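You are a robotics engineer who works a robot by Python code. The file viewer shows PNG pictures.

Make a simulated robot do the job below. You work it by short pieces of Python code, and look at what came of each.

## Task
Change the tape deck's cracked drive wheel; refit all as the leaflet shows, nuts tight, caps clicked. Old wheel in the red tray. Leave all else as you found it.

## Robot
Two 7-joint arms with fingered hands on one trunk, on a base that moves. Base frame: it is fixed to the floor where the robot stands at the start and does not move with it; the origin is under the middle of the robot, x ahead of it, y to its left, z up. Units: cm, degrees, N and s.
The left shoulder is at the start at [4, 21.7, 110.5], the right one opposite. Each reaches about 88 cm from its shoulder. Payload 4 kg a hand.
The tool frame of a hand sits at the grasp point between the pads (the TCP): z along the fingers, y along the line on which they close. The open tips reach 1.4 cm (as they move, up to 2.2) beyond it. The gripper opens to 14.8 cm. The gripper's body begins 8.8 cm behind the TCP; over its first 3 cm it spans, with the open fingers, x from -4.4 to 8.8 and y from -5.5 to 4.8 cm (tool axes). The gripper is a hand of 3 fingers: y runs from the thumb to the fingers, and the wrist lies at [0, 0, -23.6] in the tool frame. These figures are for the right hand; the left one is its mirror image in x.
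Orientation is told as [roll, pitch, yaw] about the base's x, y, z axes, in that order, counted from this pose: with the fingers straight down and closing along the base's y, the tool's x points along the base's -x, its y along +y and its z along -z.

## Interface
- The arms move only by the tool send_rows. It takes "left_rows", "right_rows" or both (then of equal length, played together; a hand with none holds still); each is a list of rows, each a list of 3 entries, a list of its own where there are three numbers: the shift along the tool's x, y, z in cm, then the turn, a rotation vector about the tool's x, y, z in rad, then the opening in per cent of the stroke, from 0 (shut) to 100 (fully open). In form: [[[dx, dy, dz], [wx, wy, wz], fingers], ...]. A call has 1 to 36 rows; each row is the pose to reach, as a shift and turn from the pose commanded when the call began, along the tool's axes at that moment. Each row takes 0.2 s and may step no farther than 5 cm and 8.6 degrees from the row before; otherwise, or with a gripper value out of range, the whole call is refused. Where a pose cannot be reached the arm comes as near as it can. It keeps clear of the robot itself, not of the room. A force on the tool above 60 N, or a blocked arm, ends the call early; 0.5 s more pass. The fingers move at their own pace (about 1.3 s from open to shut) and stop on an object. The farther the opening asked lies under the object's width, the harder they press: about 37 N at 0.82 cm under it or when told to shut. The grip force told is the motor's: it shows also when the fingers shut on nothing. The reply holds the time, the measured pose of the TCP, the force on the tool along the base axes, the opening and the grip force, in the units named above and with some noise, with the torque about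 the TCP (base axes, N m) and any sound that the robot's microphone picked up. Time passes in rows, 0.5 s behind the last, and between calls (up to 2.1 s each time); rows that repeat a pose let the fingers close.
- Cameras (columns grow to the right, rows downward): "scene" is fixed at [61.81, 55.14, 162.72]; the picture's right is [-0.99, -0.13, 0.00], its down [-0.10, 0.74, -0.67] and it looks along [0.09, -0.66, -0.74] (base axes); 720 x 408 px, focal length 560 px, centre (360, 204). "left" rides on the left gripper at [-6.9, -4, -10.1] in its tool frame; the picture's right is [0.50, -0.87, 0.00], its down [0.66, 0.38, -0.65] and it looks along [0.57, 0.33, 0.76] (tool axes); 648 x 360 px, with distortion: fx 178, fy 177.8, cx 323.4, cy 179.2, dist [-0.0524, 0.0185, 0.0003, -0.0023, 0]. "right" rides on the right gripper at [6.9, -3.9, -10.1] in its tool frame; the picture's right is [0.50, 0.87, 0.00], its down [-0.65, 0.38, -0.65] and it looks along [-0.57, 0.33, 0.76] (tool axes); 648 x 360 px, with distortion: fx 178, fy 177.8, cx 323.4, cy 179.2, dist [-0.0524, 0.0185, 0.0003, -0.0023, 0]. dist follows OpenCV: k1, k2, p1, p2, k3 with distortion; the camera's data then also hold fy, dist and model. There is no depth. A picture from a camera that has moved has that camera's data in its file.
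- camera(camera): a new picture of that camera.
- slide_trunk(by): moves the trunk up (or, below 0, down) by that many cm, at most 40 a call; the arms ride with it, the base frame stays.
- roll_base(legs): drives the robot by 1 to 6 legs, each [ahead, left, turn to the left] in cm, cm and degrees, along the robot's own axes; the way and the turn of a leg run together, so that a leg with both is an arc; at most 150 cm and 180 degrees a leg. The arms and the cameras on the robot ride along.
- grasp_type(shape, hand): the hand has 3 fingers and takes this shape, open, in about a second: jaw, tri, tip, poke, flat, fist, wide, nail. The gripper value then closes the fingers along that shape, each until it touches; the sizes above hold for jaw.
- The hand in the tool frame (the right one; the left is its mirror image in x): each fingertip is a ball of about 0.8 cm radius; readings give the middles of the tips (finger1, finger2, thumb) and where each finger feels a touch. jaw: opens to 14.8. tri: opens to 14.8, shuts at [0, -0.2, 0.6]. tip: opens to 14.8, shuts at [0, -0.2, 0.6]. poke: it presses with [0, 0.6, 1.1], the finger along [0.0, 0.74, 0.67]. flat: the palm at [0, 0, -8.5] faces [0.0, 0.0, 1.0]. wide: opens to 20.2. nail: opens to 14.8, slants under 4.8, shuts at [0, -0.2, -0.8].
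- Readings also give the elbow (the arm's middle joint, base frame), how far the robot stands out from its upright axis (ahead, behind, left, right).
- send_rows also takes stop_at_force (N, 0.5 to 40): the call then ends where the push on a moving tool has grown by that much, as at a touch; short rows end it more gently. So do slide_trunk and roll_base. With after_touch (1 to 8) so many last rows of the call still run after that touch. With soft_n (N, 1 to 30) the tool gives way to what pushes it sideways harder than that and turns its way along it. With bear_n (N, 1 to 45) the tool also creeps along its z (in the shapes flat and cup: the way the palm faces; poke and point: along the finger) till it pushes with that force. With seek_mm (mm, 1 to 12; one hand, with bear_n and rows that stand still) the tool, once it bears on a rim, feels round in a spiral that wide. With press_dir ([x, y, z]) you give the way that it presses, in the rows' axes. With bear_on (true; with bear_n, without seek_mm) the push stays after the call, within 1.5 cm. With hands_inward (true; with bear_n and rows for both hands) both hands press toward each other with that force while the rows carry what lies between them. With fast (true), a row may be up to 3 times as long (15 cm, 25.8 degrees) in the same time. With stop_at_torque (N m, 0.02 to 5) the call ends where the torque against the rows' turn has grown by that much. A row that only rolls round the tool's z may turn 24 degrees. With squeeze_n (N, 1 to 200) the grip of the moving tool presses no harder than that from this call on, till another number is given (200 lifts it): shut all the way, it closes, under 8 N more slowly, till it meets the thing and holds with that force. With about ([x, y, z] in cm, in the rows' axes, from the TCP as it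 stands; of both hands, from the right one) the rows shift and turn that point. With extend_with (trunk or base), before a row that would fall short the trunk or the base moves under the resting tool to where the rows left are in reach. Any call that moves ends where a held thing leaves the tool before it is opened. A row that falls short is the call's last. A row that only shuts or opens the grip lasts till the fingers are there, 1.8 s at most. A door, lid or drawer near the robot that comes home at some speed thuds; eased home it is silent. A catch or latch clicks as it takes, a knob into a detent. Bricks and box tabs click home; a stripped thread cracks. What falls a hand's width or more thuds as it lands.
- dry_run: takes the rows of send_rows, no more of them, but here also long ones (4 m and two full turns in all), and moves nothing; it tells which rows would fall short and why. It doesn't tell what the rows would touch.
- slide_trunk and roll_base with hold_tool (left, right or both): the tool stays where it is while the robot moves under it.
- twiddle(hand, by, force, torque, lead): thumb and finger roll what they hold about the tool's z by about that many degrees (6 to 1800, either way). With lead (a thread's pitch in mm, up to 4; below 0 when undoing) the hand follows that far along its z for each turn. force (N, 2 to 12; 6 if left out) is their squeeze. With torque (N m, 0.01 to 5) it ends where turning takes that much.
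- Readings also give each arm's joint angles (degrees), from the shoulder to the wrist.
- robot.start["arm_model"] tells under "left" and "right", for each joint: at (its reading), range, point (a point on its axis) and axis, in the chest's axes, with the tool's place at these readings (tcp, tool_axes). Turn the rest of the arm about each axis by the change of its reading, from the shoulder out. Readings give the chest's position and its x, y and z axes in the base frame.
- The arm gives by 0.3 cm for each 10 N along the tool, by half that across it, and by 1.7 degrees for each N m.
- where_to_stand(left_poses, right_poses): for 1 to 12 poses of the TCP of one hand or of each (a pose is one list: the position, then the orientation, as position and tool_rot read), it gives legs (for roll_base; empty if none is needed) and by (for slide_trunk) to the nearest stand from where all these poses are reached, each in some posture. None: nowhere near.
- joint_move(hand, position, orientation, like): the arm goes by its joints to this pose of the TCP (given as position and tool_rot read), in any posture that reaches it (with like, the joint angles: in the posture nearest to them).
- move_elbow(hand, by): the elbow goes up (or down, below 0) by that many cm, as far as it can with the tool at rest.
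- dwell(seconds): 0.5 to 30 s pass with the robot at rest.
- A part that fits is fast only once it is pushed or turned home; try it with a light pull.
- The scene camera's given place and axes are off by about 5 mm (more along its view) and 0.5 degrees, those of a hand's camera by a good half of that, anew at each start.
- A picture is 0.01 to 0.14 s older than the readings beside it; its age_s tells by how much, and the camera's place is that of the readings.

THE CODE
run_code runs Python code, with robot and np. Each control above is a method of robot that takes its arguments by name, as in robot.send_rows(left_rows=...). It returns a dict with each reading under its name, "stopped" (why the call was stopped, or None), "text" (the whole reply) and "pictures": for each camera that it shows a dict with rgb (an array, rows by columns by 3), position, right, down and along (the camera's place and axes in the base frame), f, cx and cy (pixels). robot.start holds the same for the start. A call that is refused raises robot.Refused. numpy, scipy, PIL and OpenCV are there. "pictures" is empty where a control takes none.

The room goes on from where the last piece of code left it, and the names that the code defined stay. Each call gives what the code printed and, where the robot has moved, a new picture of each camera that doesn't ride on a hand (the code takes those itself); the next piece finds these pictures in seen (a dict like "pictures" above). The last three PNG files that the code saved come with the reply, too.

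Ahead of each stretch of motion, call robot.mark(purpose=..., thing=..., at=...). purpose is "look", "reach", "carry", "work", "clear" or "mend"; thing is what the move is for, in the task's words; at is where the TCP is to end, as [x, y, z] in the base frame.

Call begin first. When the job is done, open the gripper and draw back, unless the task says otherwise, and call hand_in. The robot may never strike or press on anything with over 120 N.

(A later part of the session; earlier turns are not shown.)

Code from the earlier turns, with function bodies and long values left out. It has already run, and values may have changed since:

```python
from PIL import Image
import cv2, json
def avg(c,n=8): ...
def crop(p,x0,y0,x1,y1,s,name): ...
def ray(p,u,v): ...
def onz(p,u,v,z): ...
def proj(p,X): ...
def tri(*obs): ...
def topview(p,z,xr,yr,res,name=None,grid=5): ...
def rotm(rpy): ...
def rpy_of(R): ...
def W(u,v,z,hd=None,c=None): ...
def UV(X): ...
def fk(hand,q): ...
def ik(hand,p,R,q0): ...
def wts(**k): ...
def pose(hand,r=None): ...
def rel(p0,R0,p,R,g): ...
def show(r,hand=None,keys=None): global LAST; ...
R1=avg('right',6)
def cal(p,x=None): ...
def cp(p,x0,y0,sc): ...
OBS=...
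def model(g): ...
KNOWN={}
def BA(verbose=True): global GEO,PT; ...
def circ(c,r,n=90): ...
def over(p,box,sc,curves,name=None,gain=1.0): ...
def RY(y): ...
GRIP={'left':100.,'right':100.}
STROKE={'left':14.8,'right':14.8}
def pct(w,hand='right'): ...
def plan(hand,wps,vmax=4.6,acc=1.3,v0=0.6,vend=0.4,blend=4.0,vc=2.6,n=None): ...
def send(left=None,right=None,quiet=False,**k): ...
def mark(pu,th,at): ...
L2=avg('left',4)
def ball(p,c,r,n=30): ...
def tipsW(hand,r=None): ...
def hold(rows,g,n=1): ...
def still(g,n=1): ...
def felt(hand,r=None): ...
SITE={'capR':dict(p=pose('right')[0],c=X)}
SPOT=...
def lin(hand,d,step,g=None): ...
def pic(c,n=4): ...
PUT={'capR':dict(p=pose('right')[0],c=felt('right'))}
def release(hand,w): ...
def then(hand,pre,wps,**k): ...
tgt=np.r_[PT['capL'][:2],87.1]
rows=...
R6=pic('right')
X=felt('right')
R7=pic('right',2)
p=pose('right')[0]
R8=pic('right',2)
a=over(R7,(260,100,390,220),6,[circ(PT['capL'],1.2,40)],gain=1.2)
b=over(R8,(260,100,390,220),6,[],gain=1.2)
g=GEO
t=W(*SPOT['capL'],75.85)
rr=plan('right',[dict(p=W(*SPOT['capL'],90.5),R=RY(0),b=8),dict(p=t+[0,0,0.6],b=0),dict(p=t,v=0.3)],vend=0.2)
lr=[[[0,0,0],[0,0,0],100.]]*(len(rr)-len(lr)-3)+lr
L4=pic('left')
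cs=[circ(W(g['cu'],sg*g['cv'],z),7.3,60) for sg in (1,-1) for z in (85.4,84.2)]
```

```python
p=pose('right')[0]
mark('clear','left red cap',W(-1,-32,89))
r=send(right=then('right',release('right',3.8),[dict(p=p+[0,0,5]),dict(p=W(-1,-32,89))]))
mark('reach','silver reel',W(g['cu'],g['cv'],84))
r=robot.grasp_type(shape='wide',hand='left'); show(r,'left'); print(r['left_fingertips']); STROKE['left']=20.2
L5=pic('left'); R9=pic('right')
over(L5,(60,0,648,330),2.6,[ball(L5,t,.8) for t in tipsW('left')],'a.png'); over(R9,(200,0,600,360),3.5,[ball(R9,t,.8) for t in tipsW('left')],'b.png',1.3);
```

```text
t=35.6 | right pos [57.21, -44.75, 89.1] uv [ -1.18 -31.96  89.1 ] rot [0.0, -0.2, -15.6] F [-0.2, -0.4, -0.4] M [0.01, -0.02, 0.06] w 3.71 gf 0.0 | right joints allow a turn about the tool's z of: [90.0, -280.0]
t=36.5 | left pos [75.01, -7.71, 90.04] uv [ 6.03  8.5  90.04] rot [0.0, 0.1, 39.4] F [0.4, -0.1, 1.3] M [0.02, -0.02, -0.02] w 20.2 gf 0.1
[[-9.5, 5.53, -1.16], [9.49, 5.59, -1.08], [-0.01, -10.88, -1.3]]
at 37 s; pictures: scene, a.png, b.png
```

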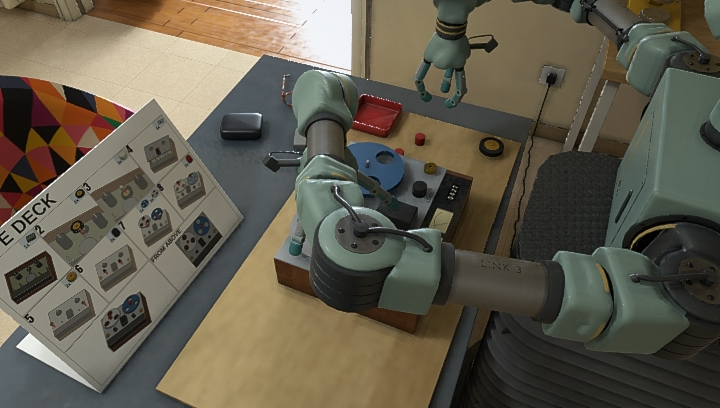

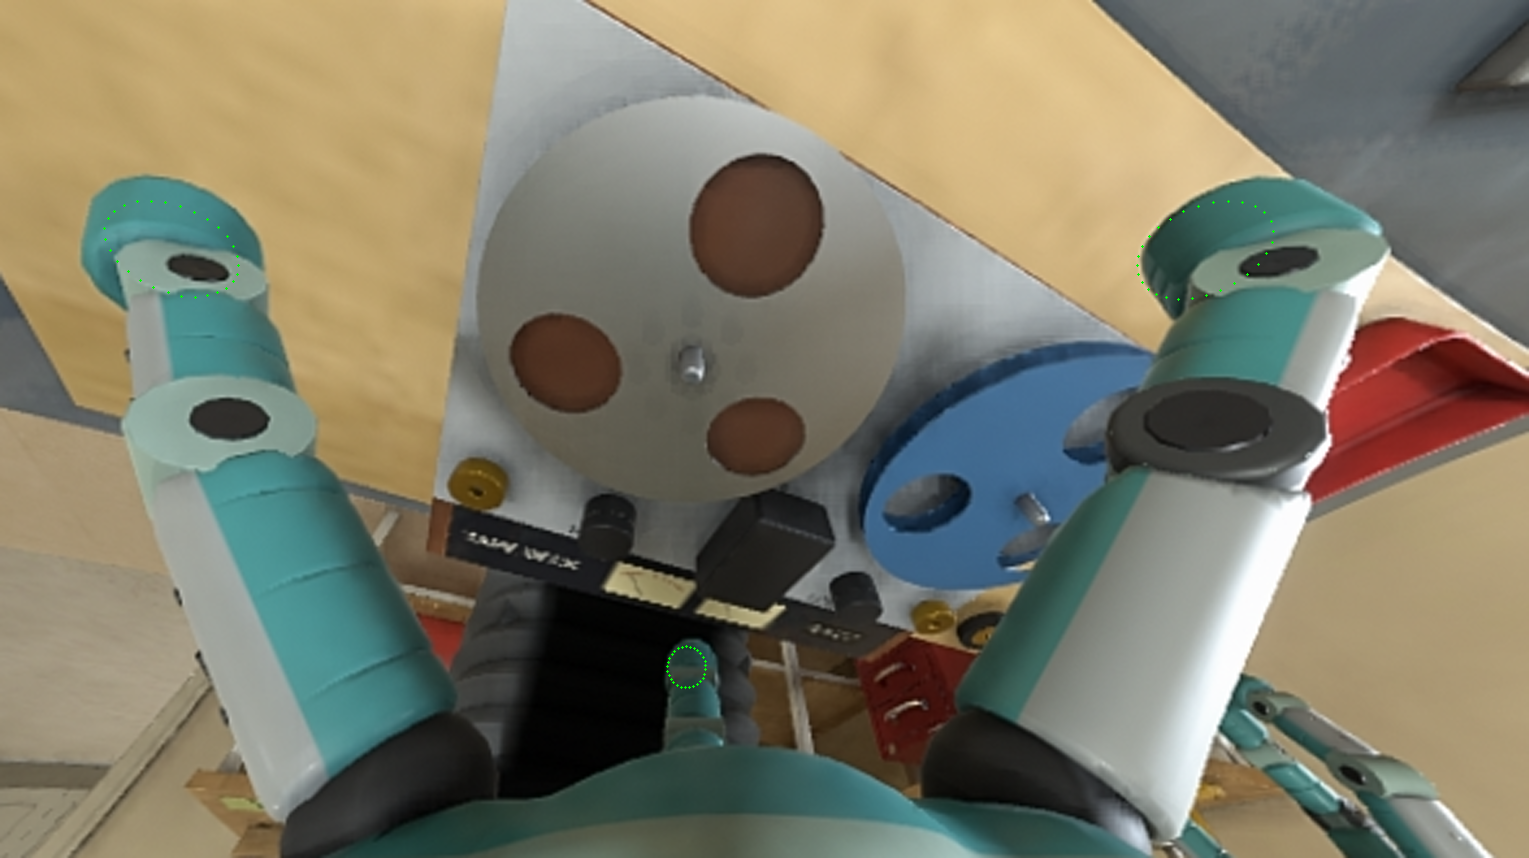

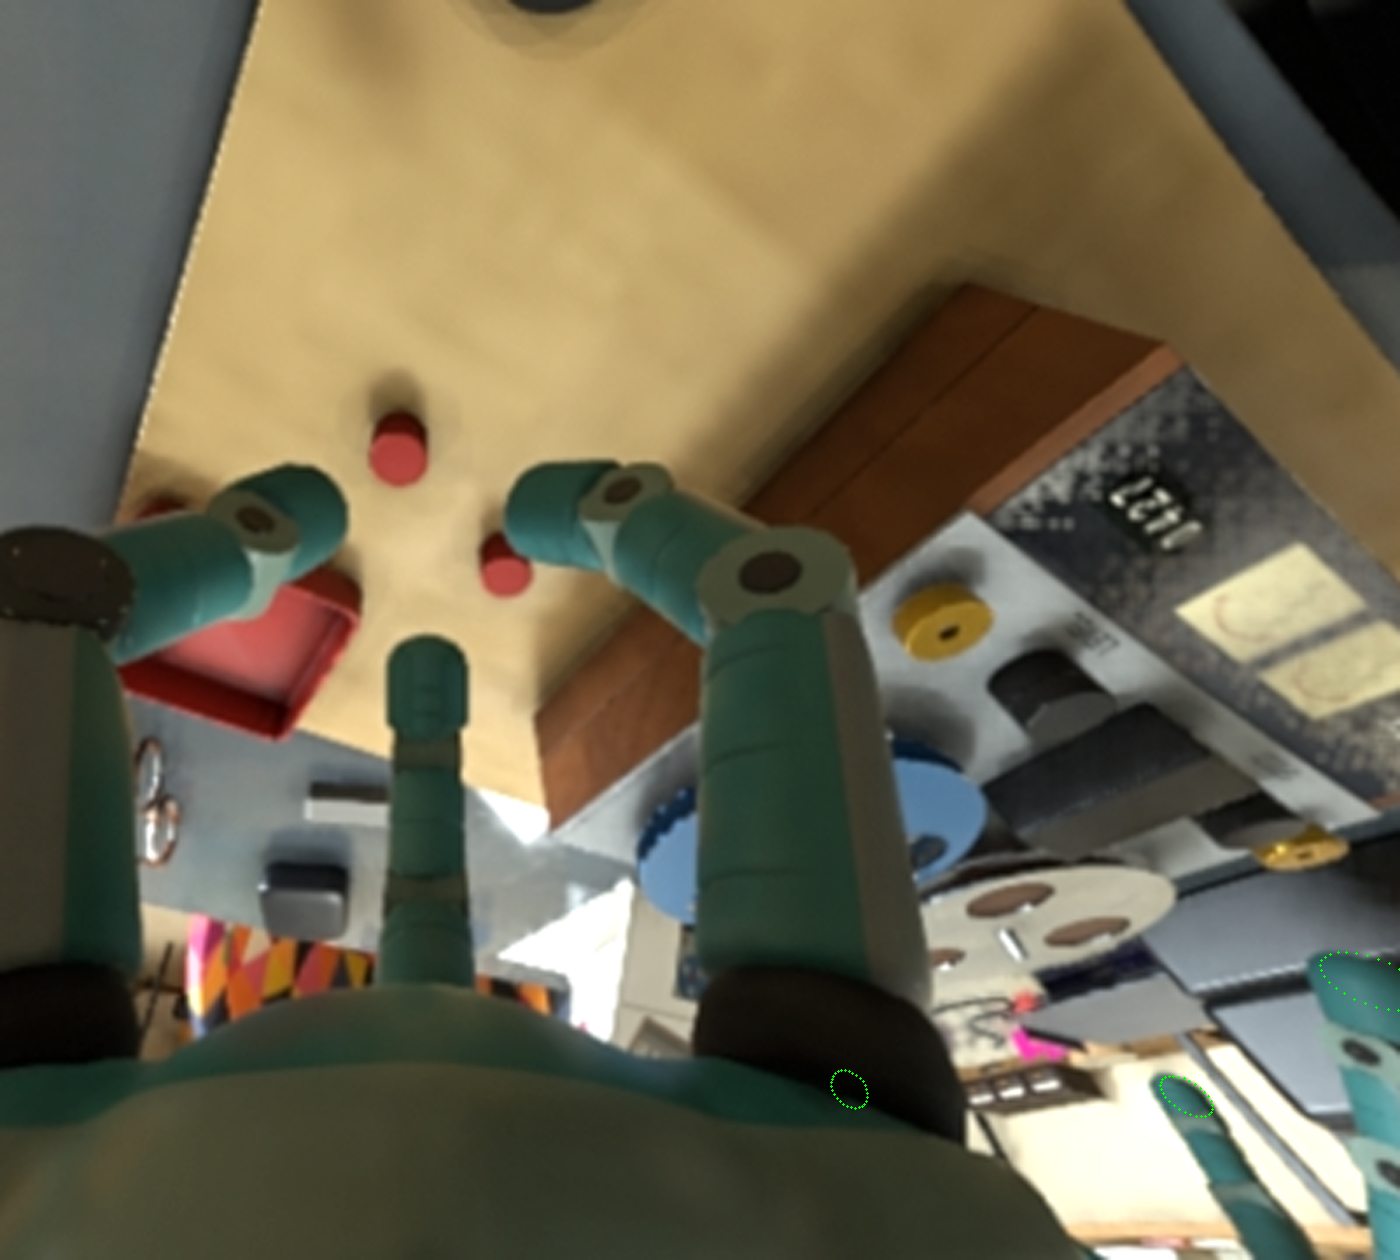

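```python
RL=PT['capL'][:2].copy(); RR=PT['capR'][:2].copy(); print(RL,RR)
r=send(left=plan('left',[dict(p=np.r_[RL,87.0],R=RY(55),g=pct(16.6,'left'),v=1.0)])); felt('left');
```

```text
[75.09178645 -7.64603983] [ 70.4838636  -24.18640275]
t=37.9 | left pos [75.09, -7.55, 86.93] uv [ 6.06  8.68 86.93] rot [0.0, 0.1, 39.4] F [0.0, -0.4, 0.6] M [0.01, 0.03, -0.01] w 15.57 gf 0.0 | left joints allow a turn about the tool's z of: [170.0, -200.0]
tips [[-7.2, 4.11, 0.48], [7.21, 4.26, 0.37], [-0.01, -8.86, 0.1]] centre(tool) [ 0.05 -0.35] dia 15.43 world [75.27 -7.85 86.61] uv [ 6.32  8.43 86.61]
at 38 s; pictures: scene
```

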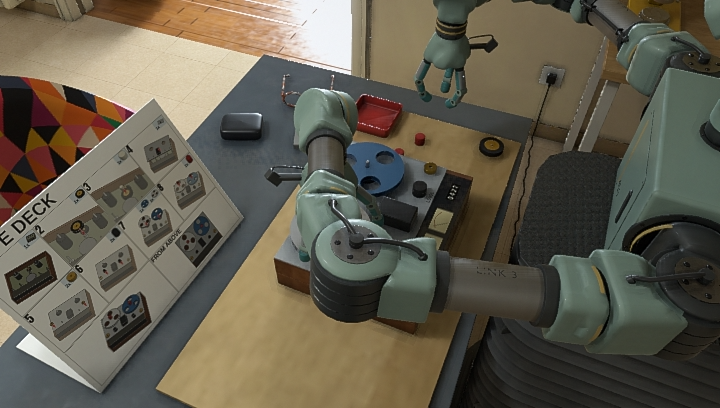

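```python
r=robot.camera(camera='left'); print(r['text'])
L6=pic('left')
over(L6,(100,0,560,330),3.3,[ball(L6,t,.8) for t in tipsW('left')]+[circ(np.r_[RL,85.3],7.35)],'a.png');
```

```text
taken
at 38 s; pictures: a.png
```

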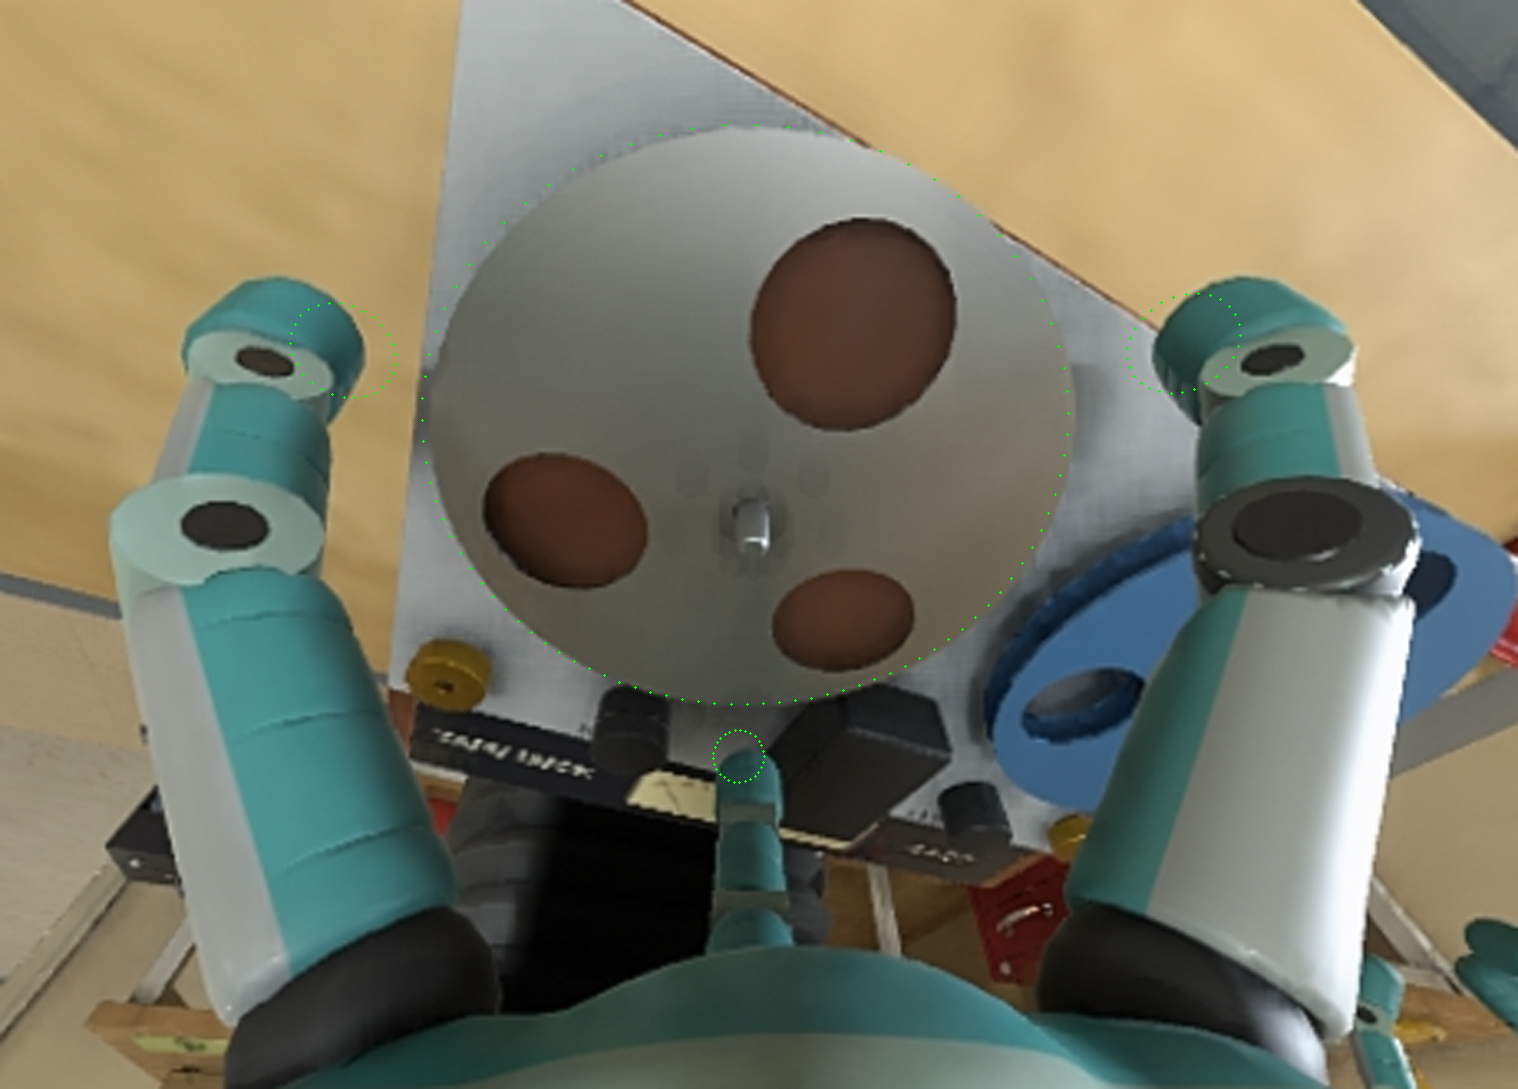

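```python
import re
def tips_now(hand):
    t=robot.dry_run(**{hand+'_rows':still(GRIP[hand])})['text']
    T=np.array(json.loads(t[t.index('[['):t.index(']]')+2])); p,R=pose(hand); print('world',T.tolist(),'tool',((T-p)@R).round(2).tolist()); return T
tips_now('left');
```

```text
world [[78.3, 0.9, 86.9], [66.2, -9.0, 86.9], [80.9, -14.6, 86.9]] tool [[-7.84, 4.49, 0.02], [7.79, 4.52, 0.04], [-0.01, -9.14, 0.03]]
at 38 s; pictures: scene
```

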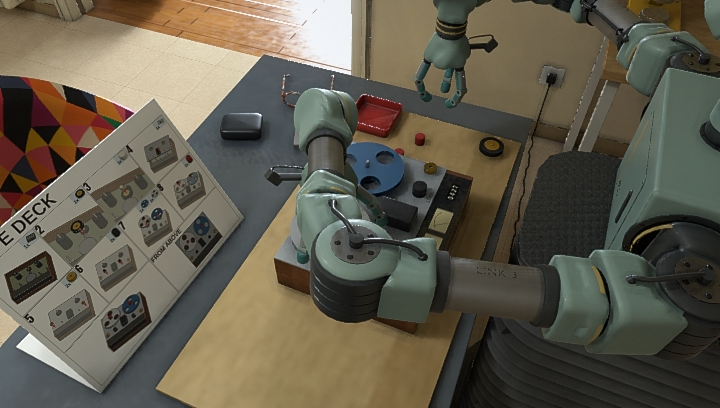

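```python
t=np.r_[RL,85.65]
mark('reach','silver reel',t)
r=send(left=hold(plan('left',[dict(p=t,R=RY(55),v=0.6)]),pct(12,'left')),squeeze_n=14); X=felt('left'); SITE['reelL']=dict(p=pose('left')[0],c=X)
tips_now('left')
L7=pic('left'); R10=pic('right')
over(L7,(100,0,560,330),3.3,[circ(np.r_[RL,85.3],7.35)],'a.png'); over(R10,(440,200,648,340),7,[],'b.png',1.2);
```

```text
t=40.5 | left pos [74.97, -7.69, 85.82] uv [ 5.99  8.51 85.82] rot [0.0, -0.3, 39.4] F [-2.4, 3.3, 0.9] M [0.05, 0.05, 0.0] w 13.94 gf 13.8 | left_touch: [[-6.25, 3.46, 0.49], [6.23, 3.55, 0.46], [-0.02, -7.43, 0.36]] | left joints allow a turn about the tool's z of: [170.0, -200.0]
tips [[-6.7, 3.66, 0.62], [6.67, 3.74, 0.58], [0.09, -7.91, 0.63]] centre(tool) [ 0.01 -0.18] dia 13.86 world [75.08 -7.83 85.21] uv [ 6.13  8.4  85.21]
world [[77.9, -0.5, 85.1], [67.6, -9.0, 85.1], [80.1, -13.7, 85.1]] tool [[-6.82, 3.7, 0.76], [6.53, 3.67, 0.69], [-0.15, -7.9, 0.72]]
at 41 s; pictures: scene, a.png, b.png
```

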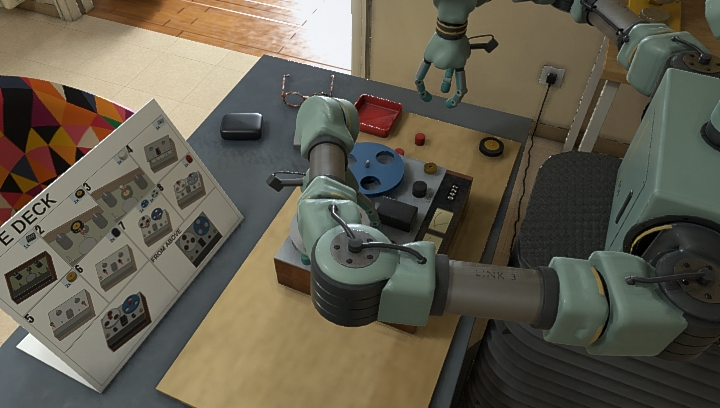

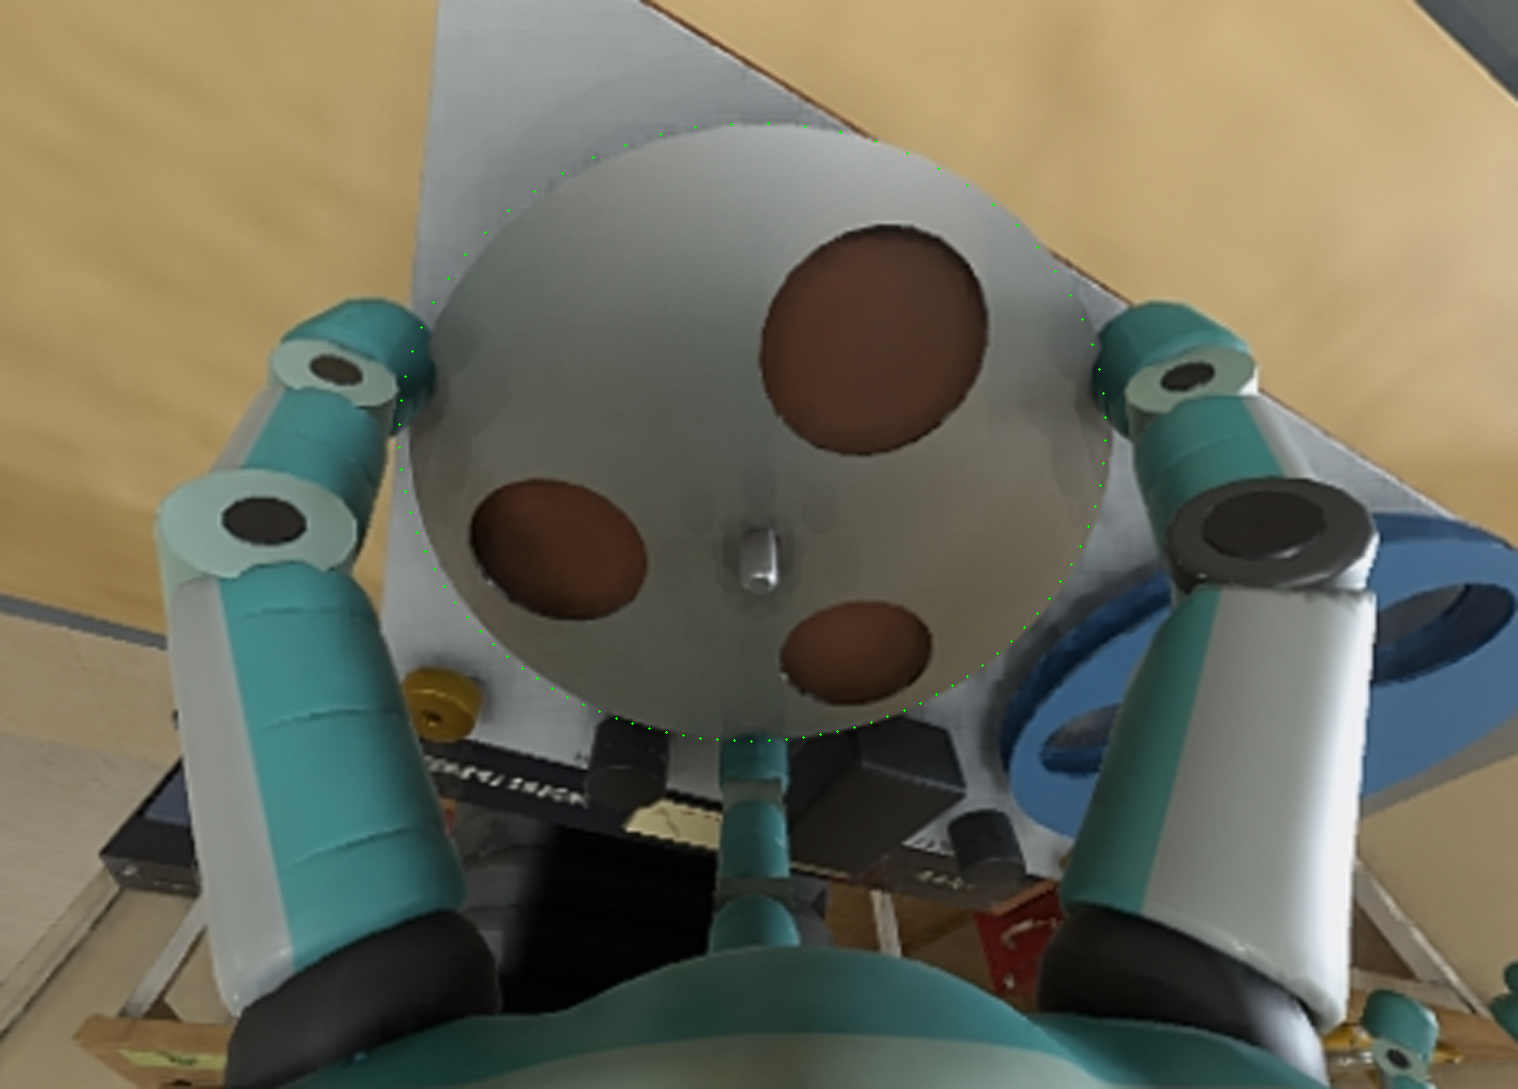

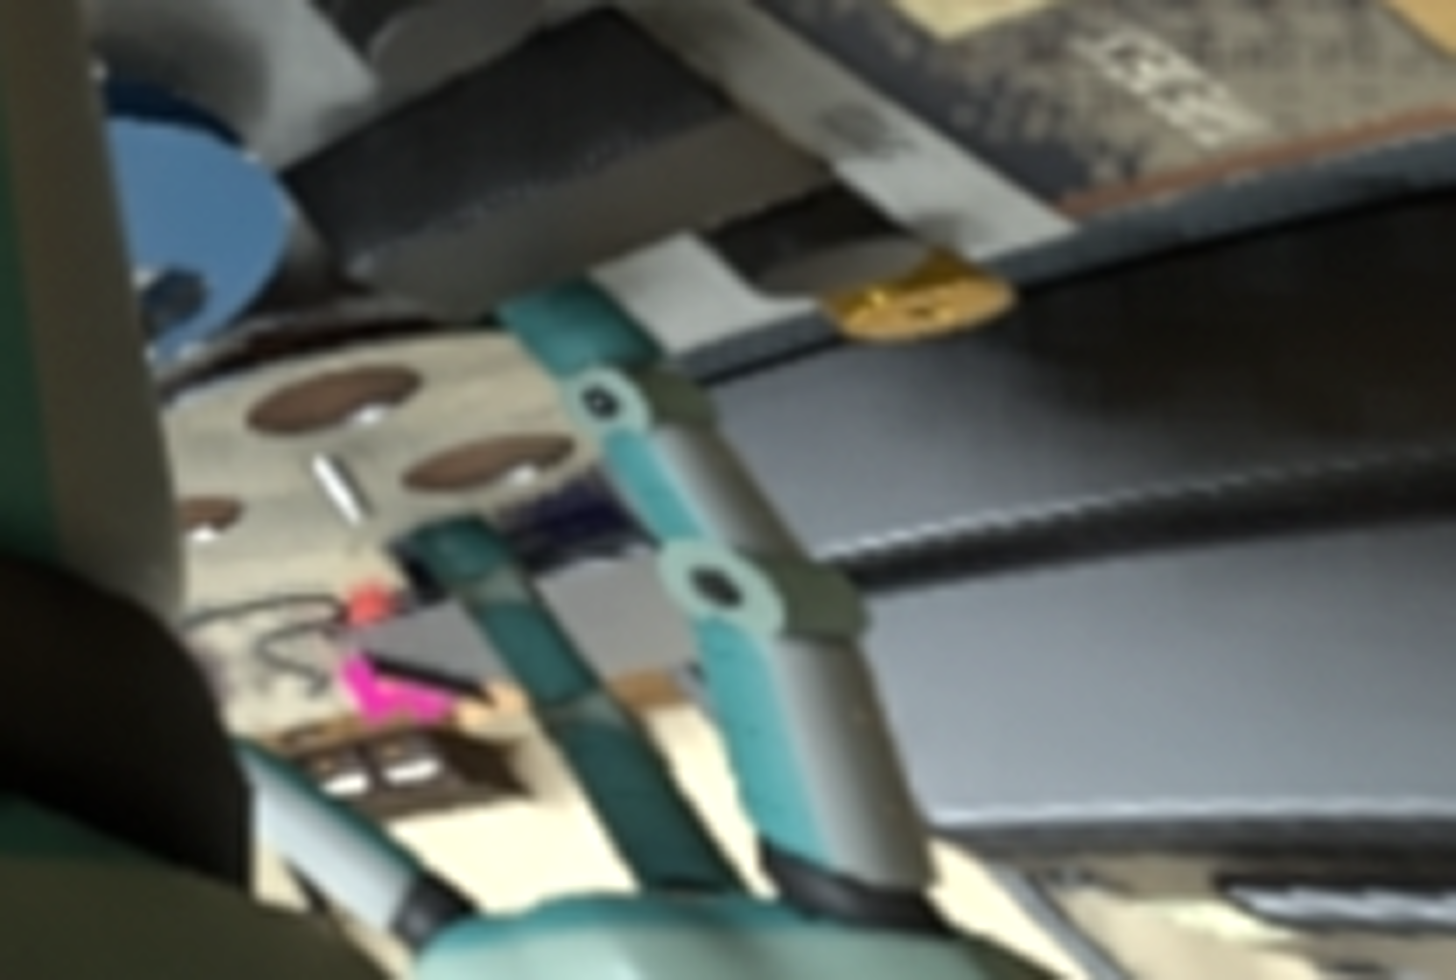

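```python
p=pose('left')[0]
mark('carry','silver reel',p+[0,0,4.5])
r=send(left=plan('left',[dict(p=p+[0,0,2.8],v=0.7),dict(p=p+[0,0,4.5],v=1.2)],v0=0.3)); X=felt('left')
L8=pic('left'); R11=pic('right')
over(L8,(100,0,560,330),3.3,[circ(np.r_[X[:2],85.3+4.5],7.35)],'a.png'); over(R11,(440,200,648,360),7,[],'b.png',1.2);
```

```text
t=42.2 | left pos [75.1, -7.76, 90.14] uv [ 6.13  8.48 90.14] rot [0.0, -0.3, 39.4] F [0.3, 0.4, -2.0] M [0.03, 0.03, -0.01] w 13.83 gf 13.6 | left_touch: [[-6.12, 3.41, 0.56], [6.19, 3.44, 0.53], [-0.05, -7.5, 0.4]] | left joints allow a turn about the tool's z of: [170.0, -200.0]
tips [[-6.76, 3.6, 0.69], [6.65, 3.59, 0.58], [-0.06, -7.93, 0.47]] centre(tool) [-0.06 -0.22] dia 13.83 world [75.28 -7.89 89.56] uv [ 6.34  8.4  89.56]
at 42 s; pictures: scene, a.png, b.png
```

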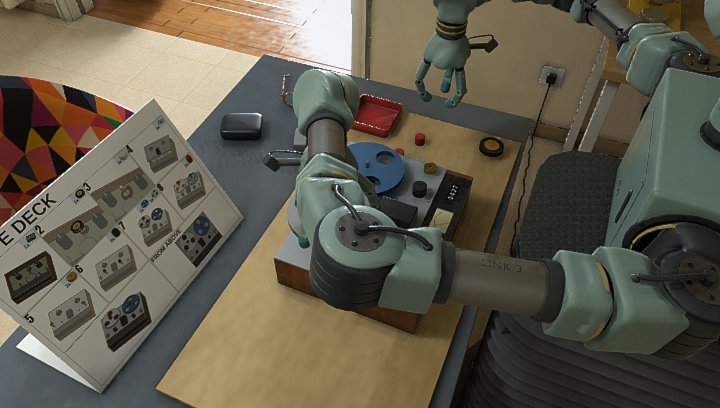

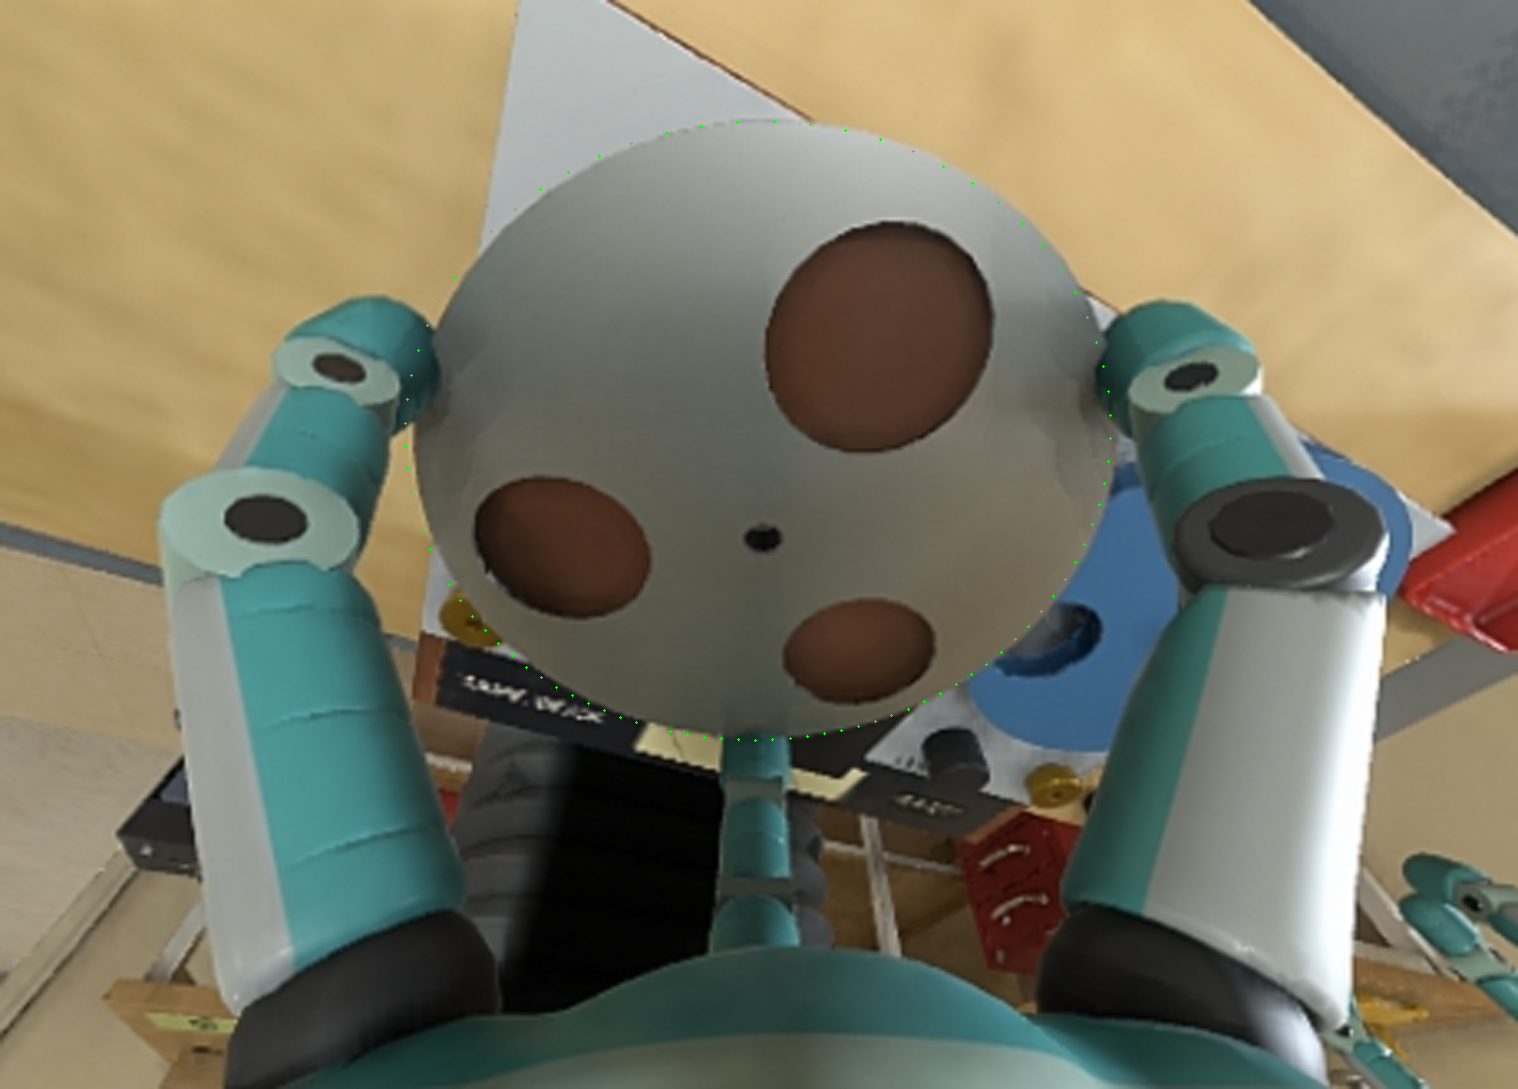

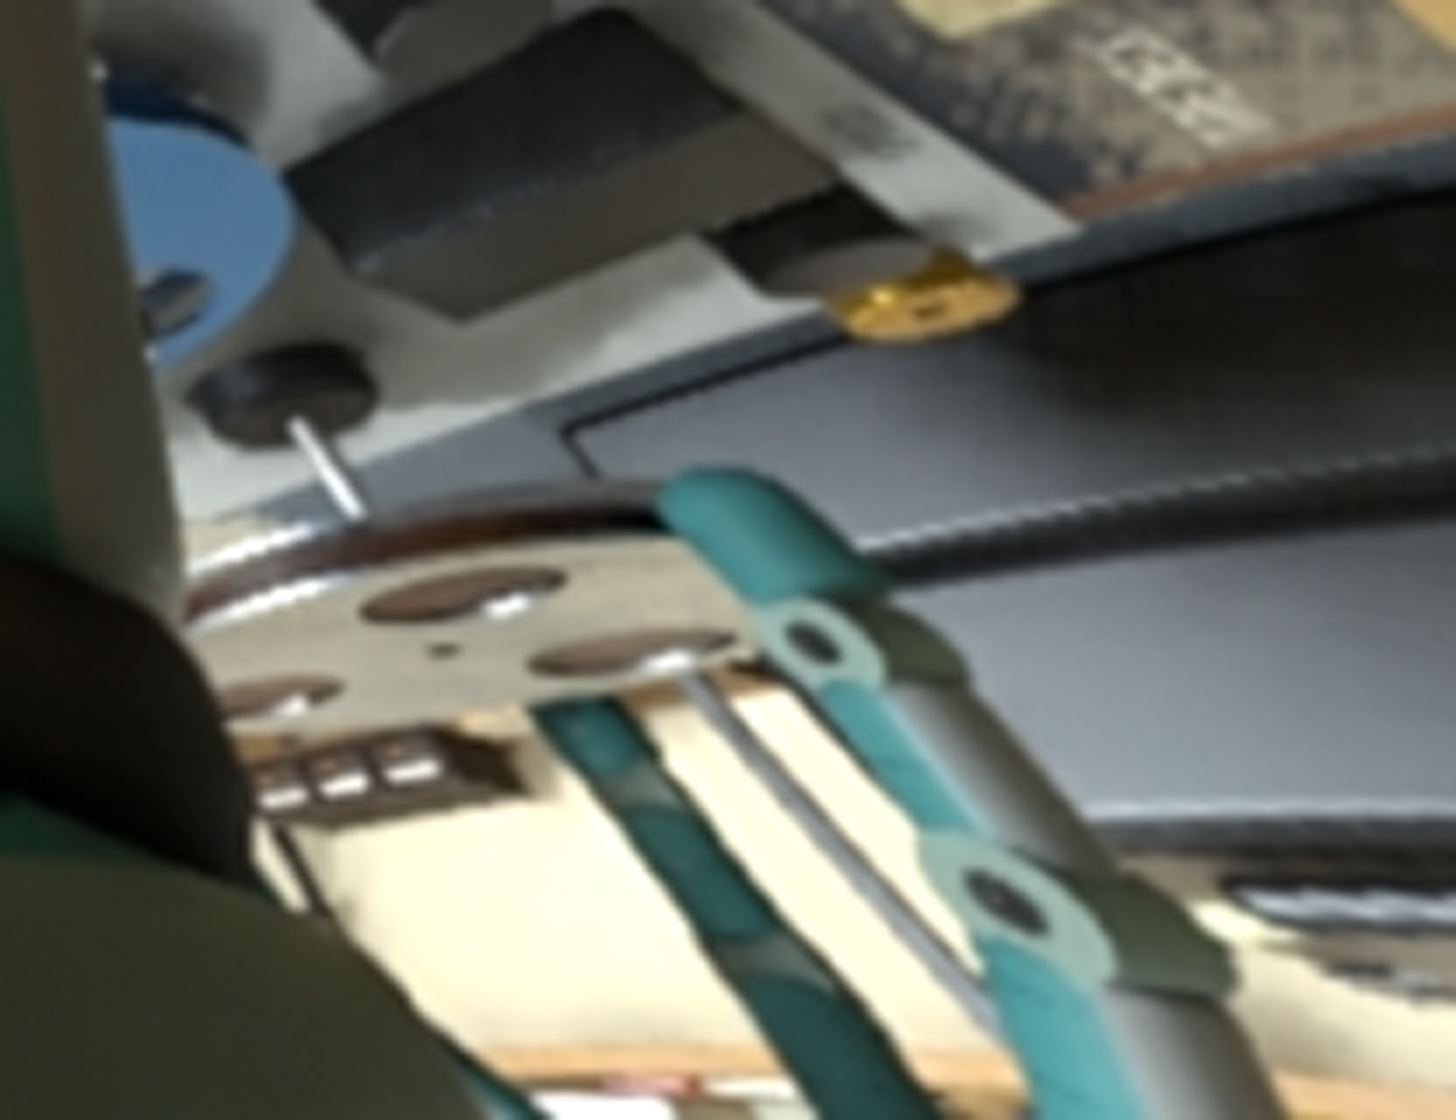

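```python
SPOT['reelL']=(8.5,31); SPOT['reelR']=(-9.5,31)
t=W(*SPOT['reelL'],75.82)
mark('carry','silver reel',t)
rows=plan('left',[dict(p=W(*SPOT['reelL'],90.2),R=RY(55),b=6),dict(p=t+[0,0,0.7],b=0),dict(p=t,v=0.3)],vend=0.2,vmax=4)
print(robot.dry_run(left_rows=rows)['text'])
r=send(left=rows); X=felt('left')
L9=pic('left'); over(L9,(100,0,560,330),3.3,[circ(np.r_[X[:2],75.3],7.35)],'a.png');
```

```text
every row is in reach
left fingertips at the last pose, as now bent (base frame): [[86.3, 20.5, 75.3], [76.0, 11.9, 75.3], [88.5, 7.2, 75.4]]
t=46.0 | left pos [83.39, 13.41, 75.9] uv [ 8.44 31.1  75.9 ] rot [0.1, -0.1, 39.3] F [0.0, 0.6, -2.0] M [0.02, 0.01, -0.03] w 13.84 gf 14.0 | left_touch: [[-6.15, 3.5, 0.5], [6.23, 3.5, 0.59], [0.05, -7.34, 0.38]] | left joints allow a turn about the tool's z of: [140.0, -220.0]
tips [[-6.63, 3.72, 0.63], [6.65, 3.59, 0.58], [-0.06, -7.93, 0.47]] centre(tool) [-0.03 -0.23] dia 13.79 world [83.56 13.25 75.34] uv [ 8.64 30.99 75.34]
at 46 s; pictures: scene, a.png
```

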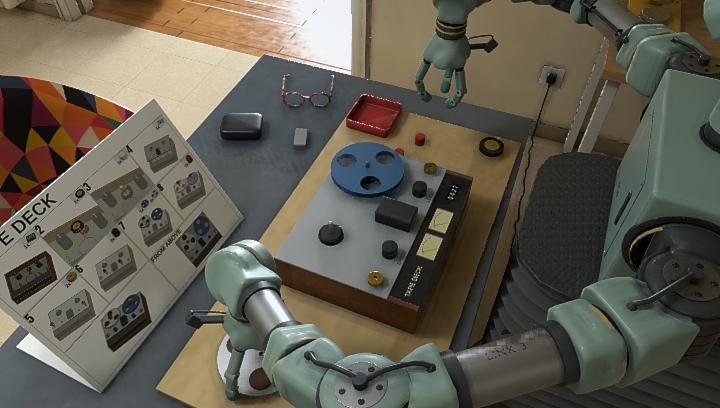

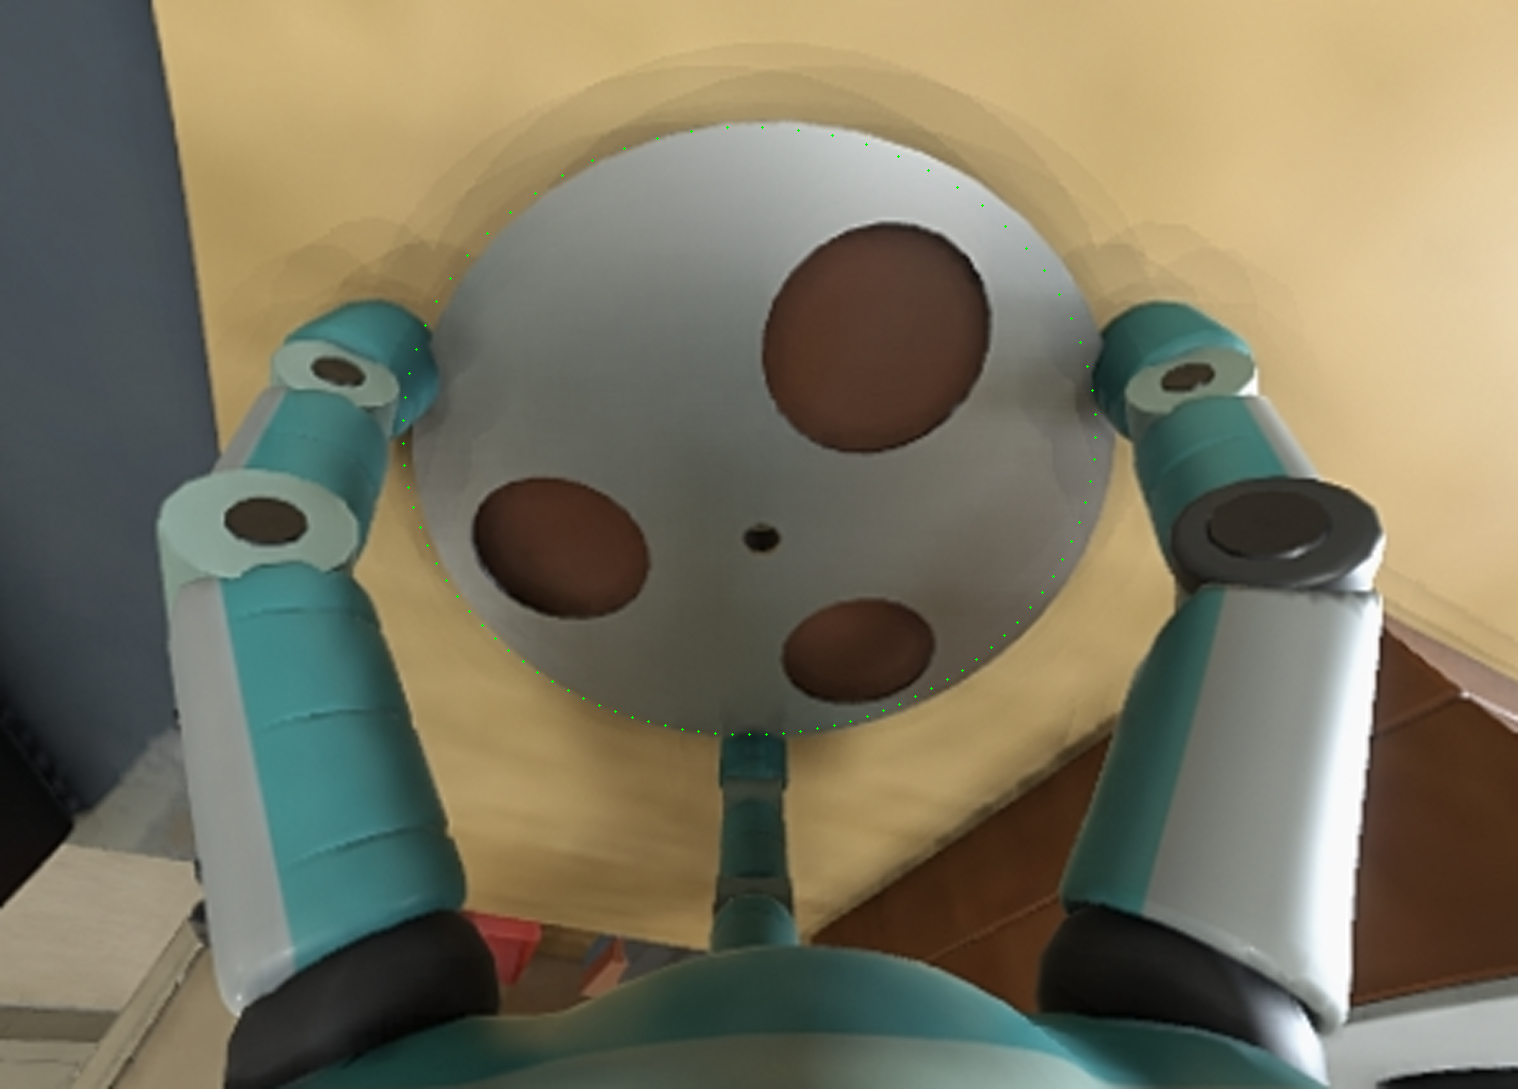

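```python
r=send(left=lin('left',[0,0,-0.6],0.1),stop_at_force=1.5); X=felt('left')
```

```text
t=47.4 | STOPPED: stopped in row 4 (left hand): the force on the tool changed by as much as was asked; the commanded pose now lies on the row's line, as far along as the tool got | left pos [83.4, 13.36, 75.77] uv [ 8.46 31.05 75.77] rot [-0.1, -0.3, 39.4] F [0.0, 0.5, -1.2] M [0.03, -0.02, 0.02] w 13.86 gf 14.1 | left_touch: [[-6.29, 3.48, 0.44], [6.24, 3.53, 0.52], [0.05, -7.41, 0.35]] | left joints allow a turn about the tool's z of: [140.0, -220.0] | stopped in row 4 (left hand): the force on the tool changed by as much as was asked; the commanded pose now lies on the row's line, as far along as the tool got
tips [[-6.63, 3.72, 0.63], [6.67, 3.7, 0.59], [0.05, -8.0, 0.57]] centre(tool) [ 0.01 -0.26] dia 13.89 world [83.56 13.15 75.17] uv [ 8.66 30.89 75.17]
at 47 s; pictures: scene
```

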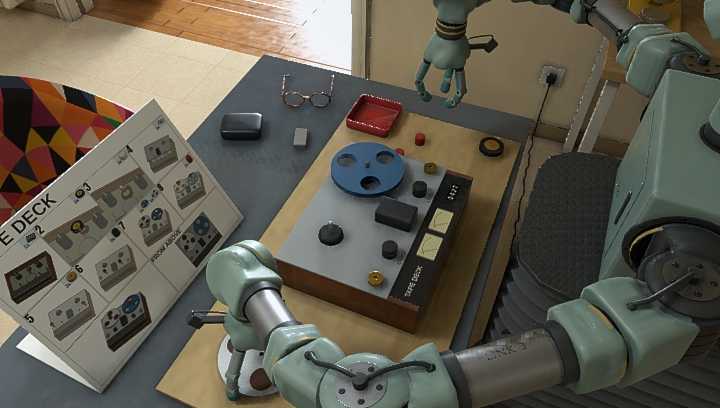

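```python
PUT['reelL']=dict(p=pose('left')[0],c=X,R=pose('left')[1])
OFFW=np.array([-0.02,-0.22,0])
p=pose('left')[0]
mark('clear','silver reel',p+[0,0,3])
r=send(left=release('left',16.6))
t=np.r_[RR,85.78]-RY(5)@OFFW
mark('reach','blue reel',t)
rows=plan('left',[dict(p=np.r_[p[:2],91],b=7),dict(p=np.r_[t[:2],91],R=RY(5),b=3),dict(p=t+[0,0,2],b=0),dict(p=t,v=1.0)])
print(len(rows),robot.dry_run(left_rows=rows)['text'])
r=send(left=rows); felt('left')
L10=pic('left'); over(L10,(100,0,560,330),3.3,[circ(np.r_[RR,85.4],7.3)],'a.png');
```

```text
t=49.0 | left pos [83.39, 13.46, 75.9] uv [ 8.42 31.14 75.9 ] rot [-0.1, -0.2, 39.4] F [-0.1, 0.6, 0.0] M [-0.03, 0.01, 0.01] w 16.48 gf 0.1 | left_mean force: [0.05, -0.24, -0.52] | right_mean force: [0.07, 0.24, 0.01] | left joints allow a turn about the tool's z of: [140.0, -220.0]
20 every row is in reach
left fingertips at the last pose, as now bent (base frame): [[79.2, -21.0, 85.5], [63.8, -18.2, 85.6], [68.9, -33.0, 85.6]]
t=53.6 | left pos [70.48, -24.18, 85.67] uv [ 6.09 -8.58 85.67] rot [0.1, 0.4, -10.8] F [0.6, -0.1, -0.9] M [-0.01, 0.03, 0.04] w 16.51 gf 0.1 | left joints allow a turn about the tool's z of: [120.0, -240.0]
tips [[-7.92, 4.57, 0.08], [7.8, 4.53, 0.11], [0.04, -9.1, 0.13]] centre(tool) [-0.07 -0.01] dia 16.58 world [ 70.55 -24.21  85.56] uv [ 6.16 -8.59 85.56]
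at 54 s; pictures: scene, a.png
```

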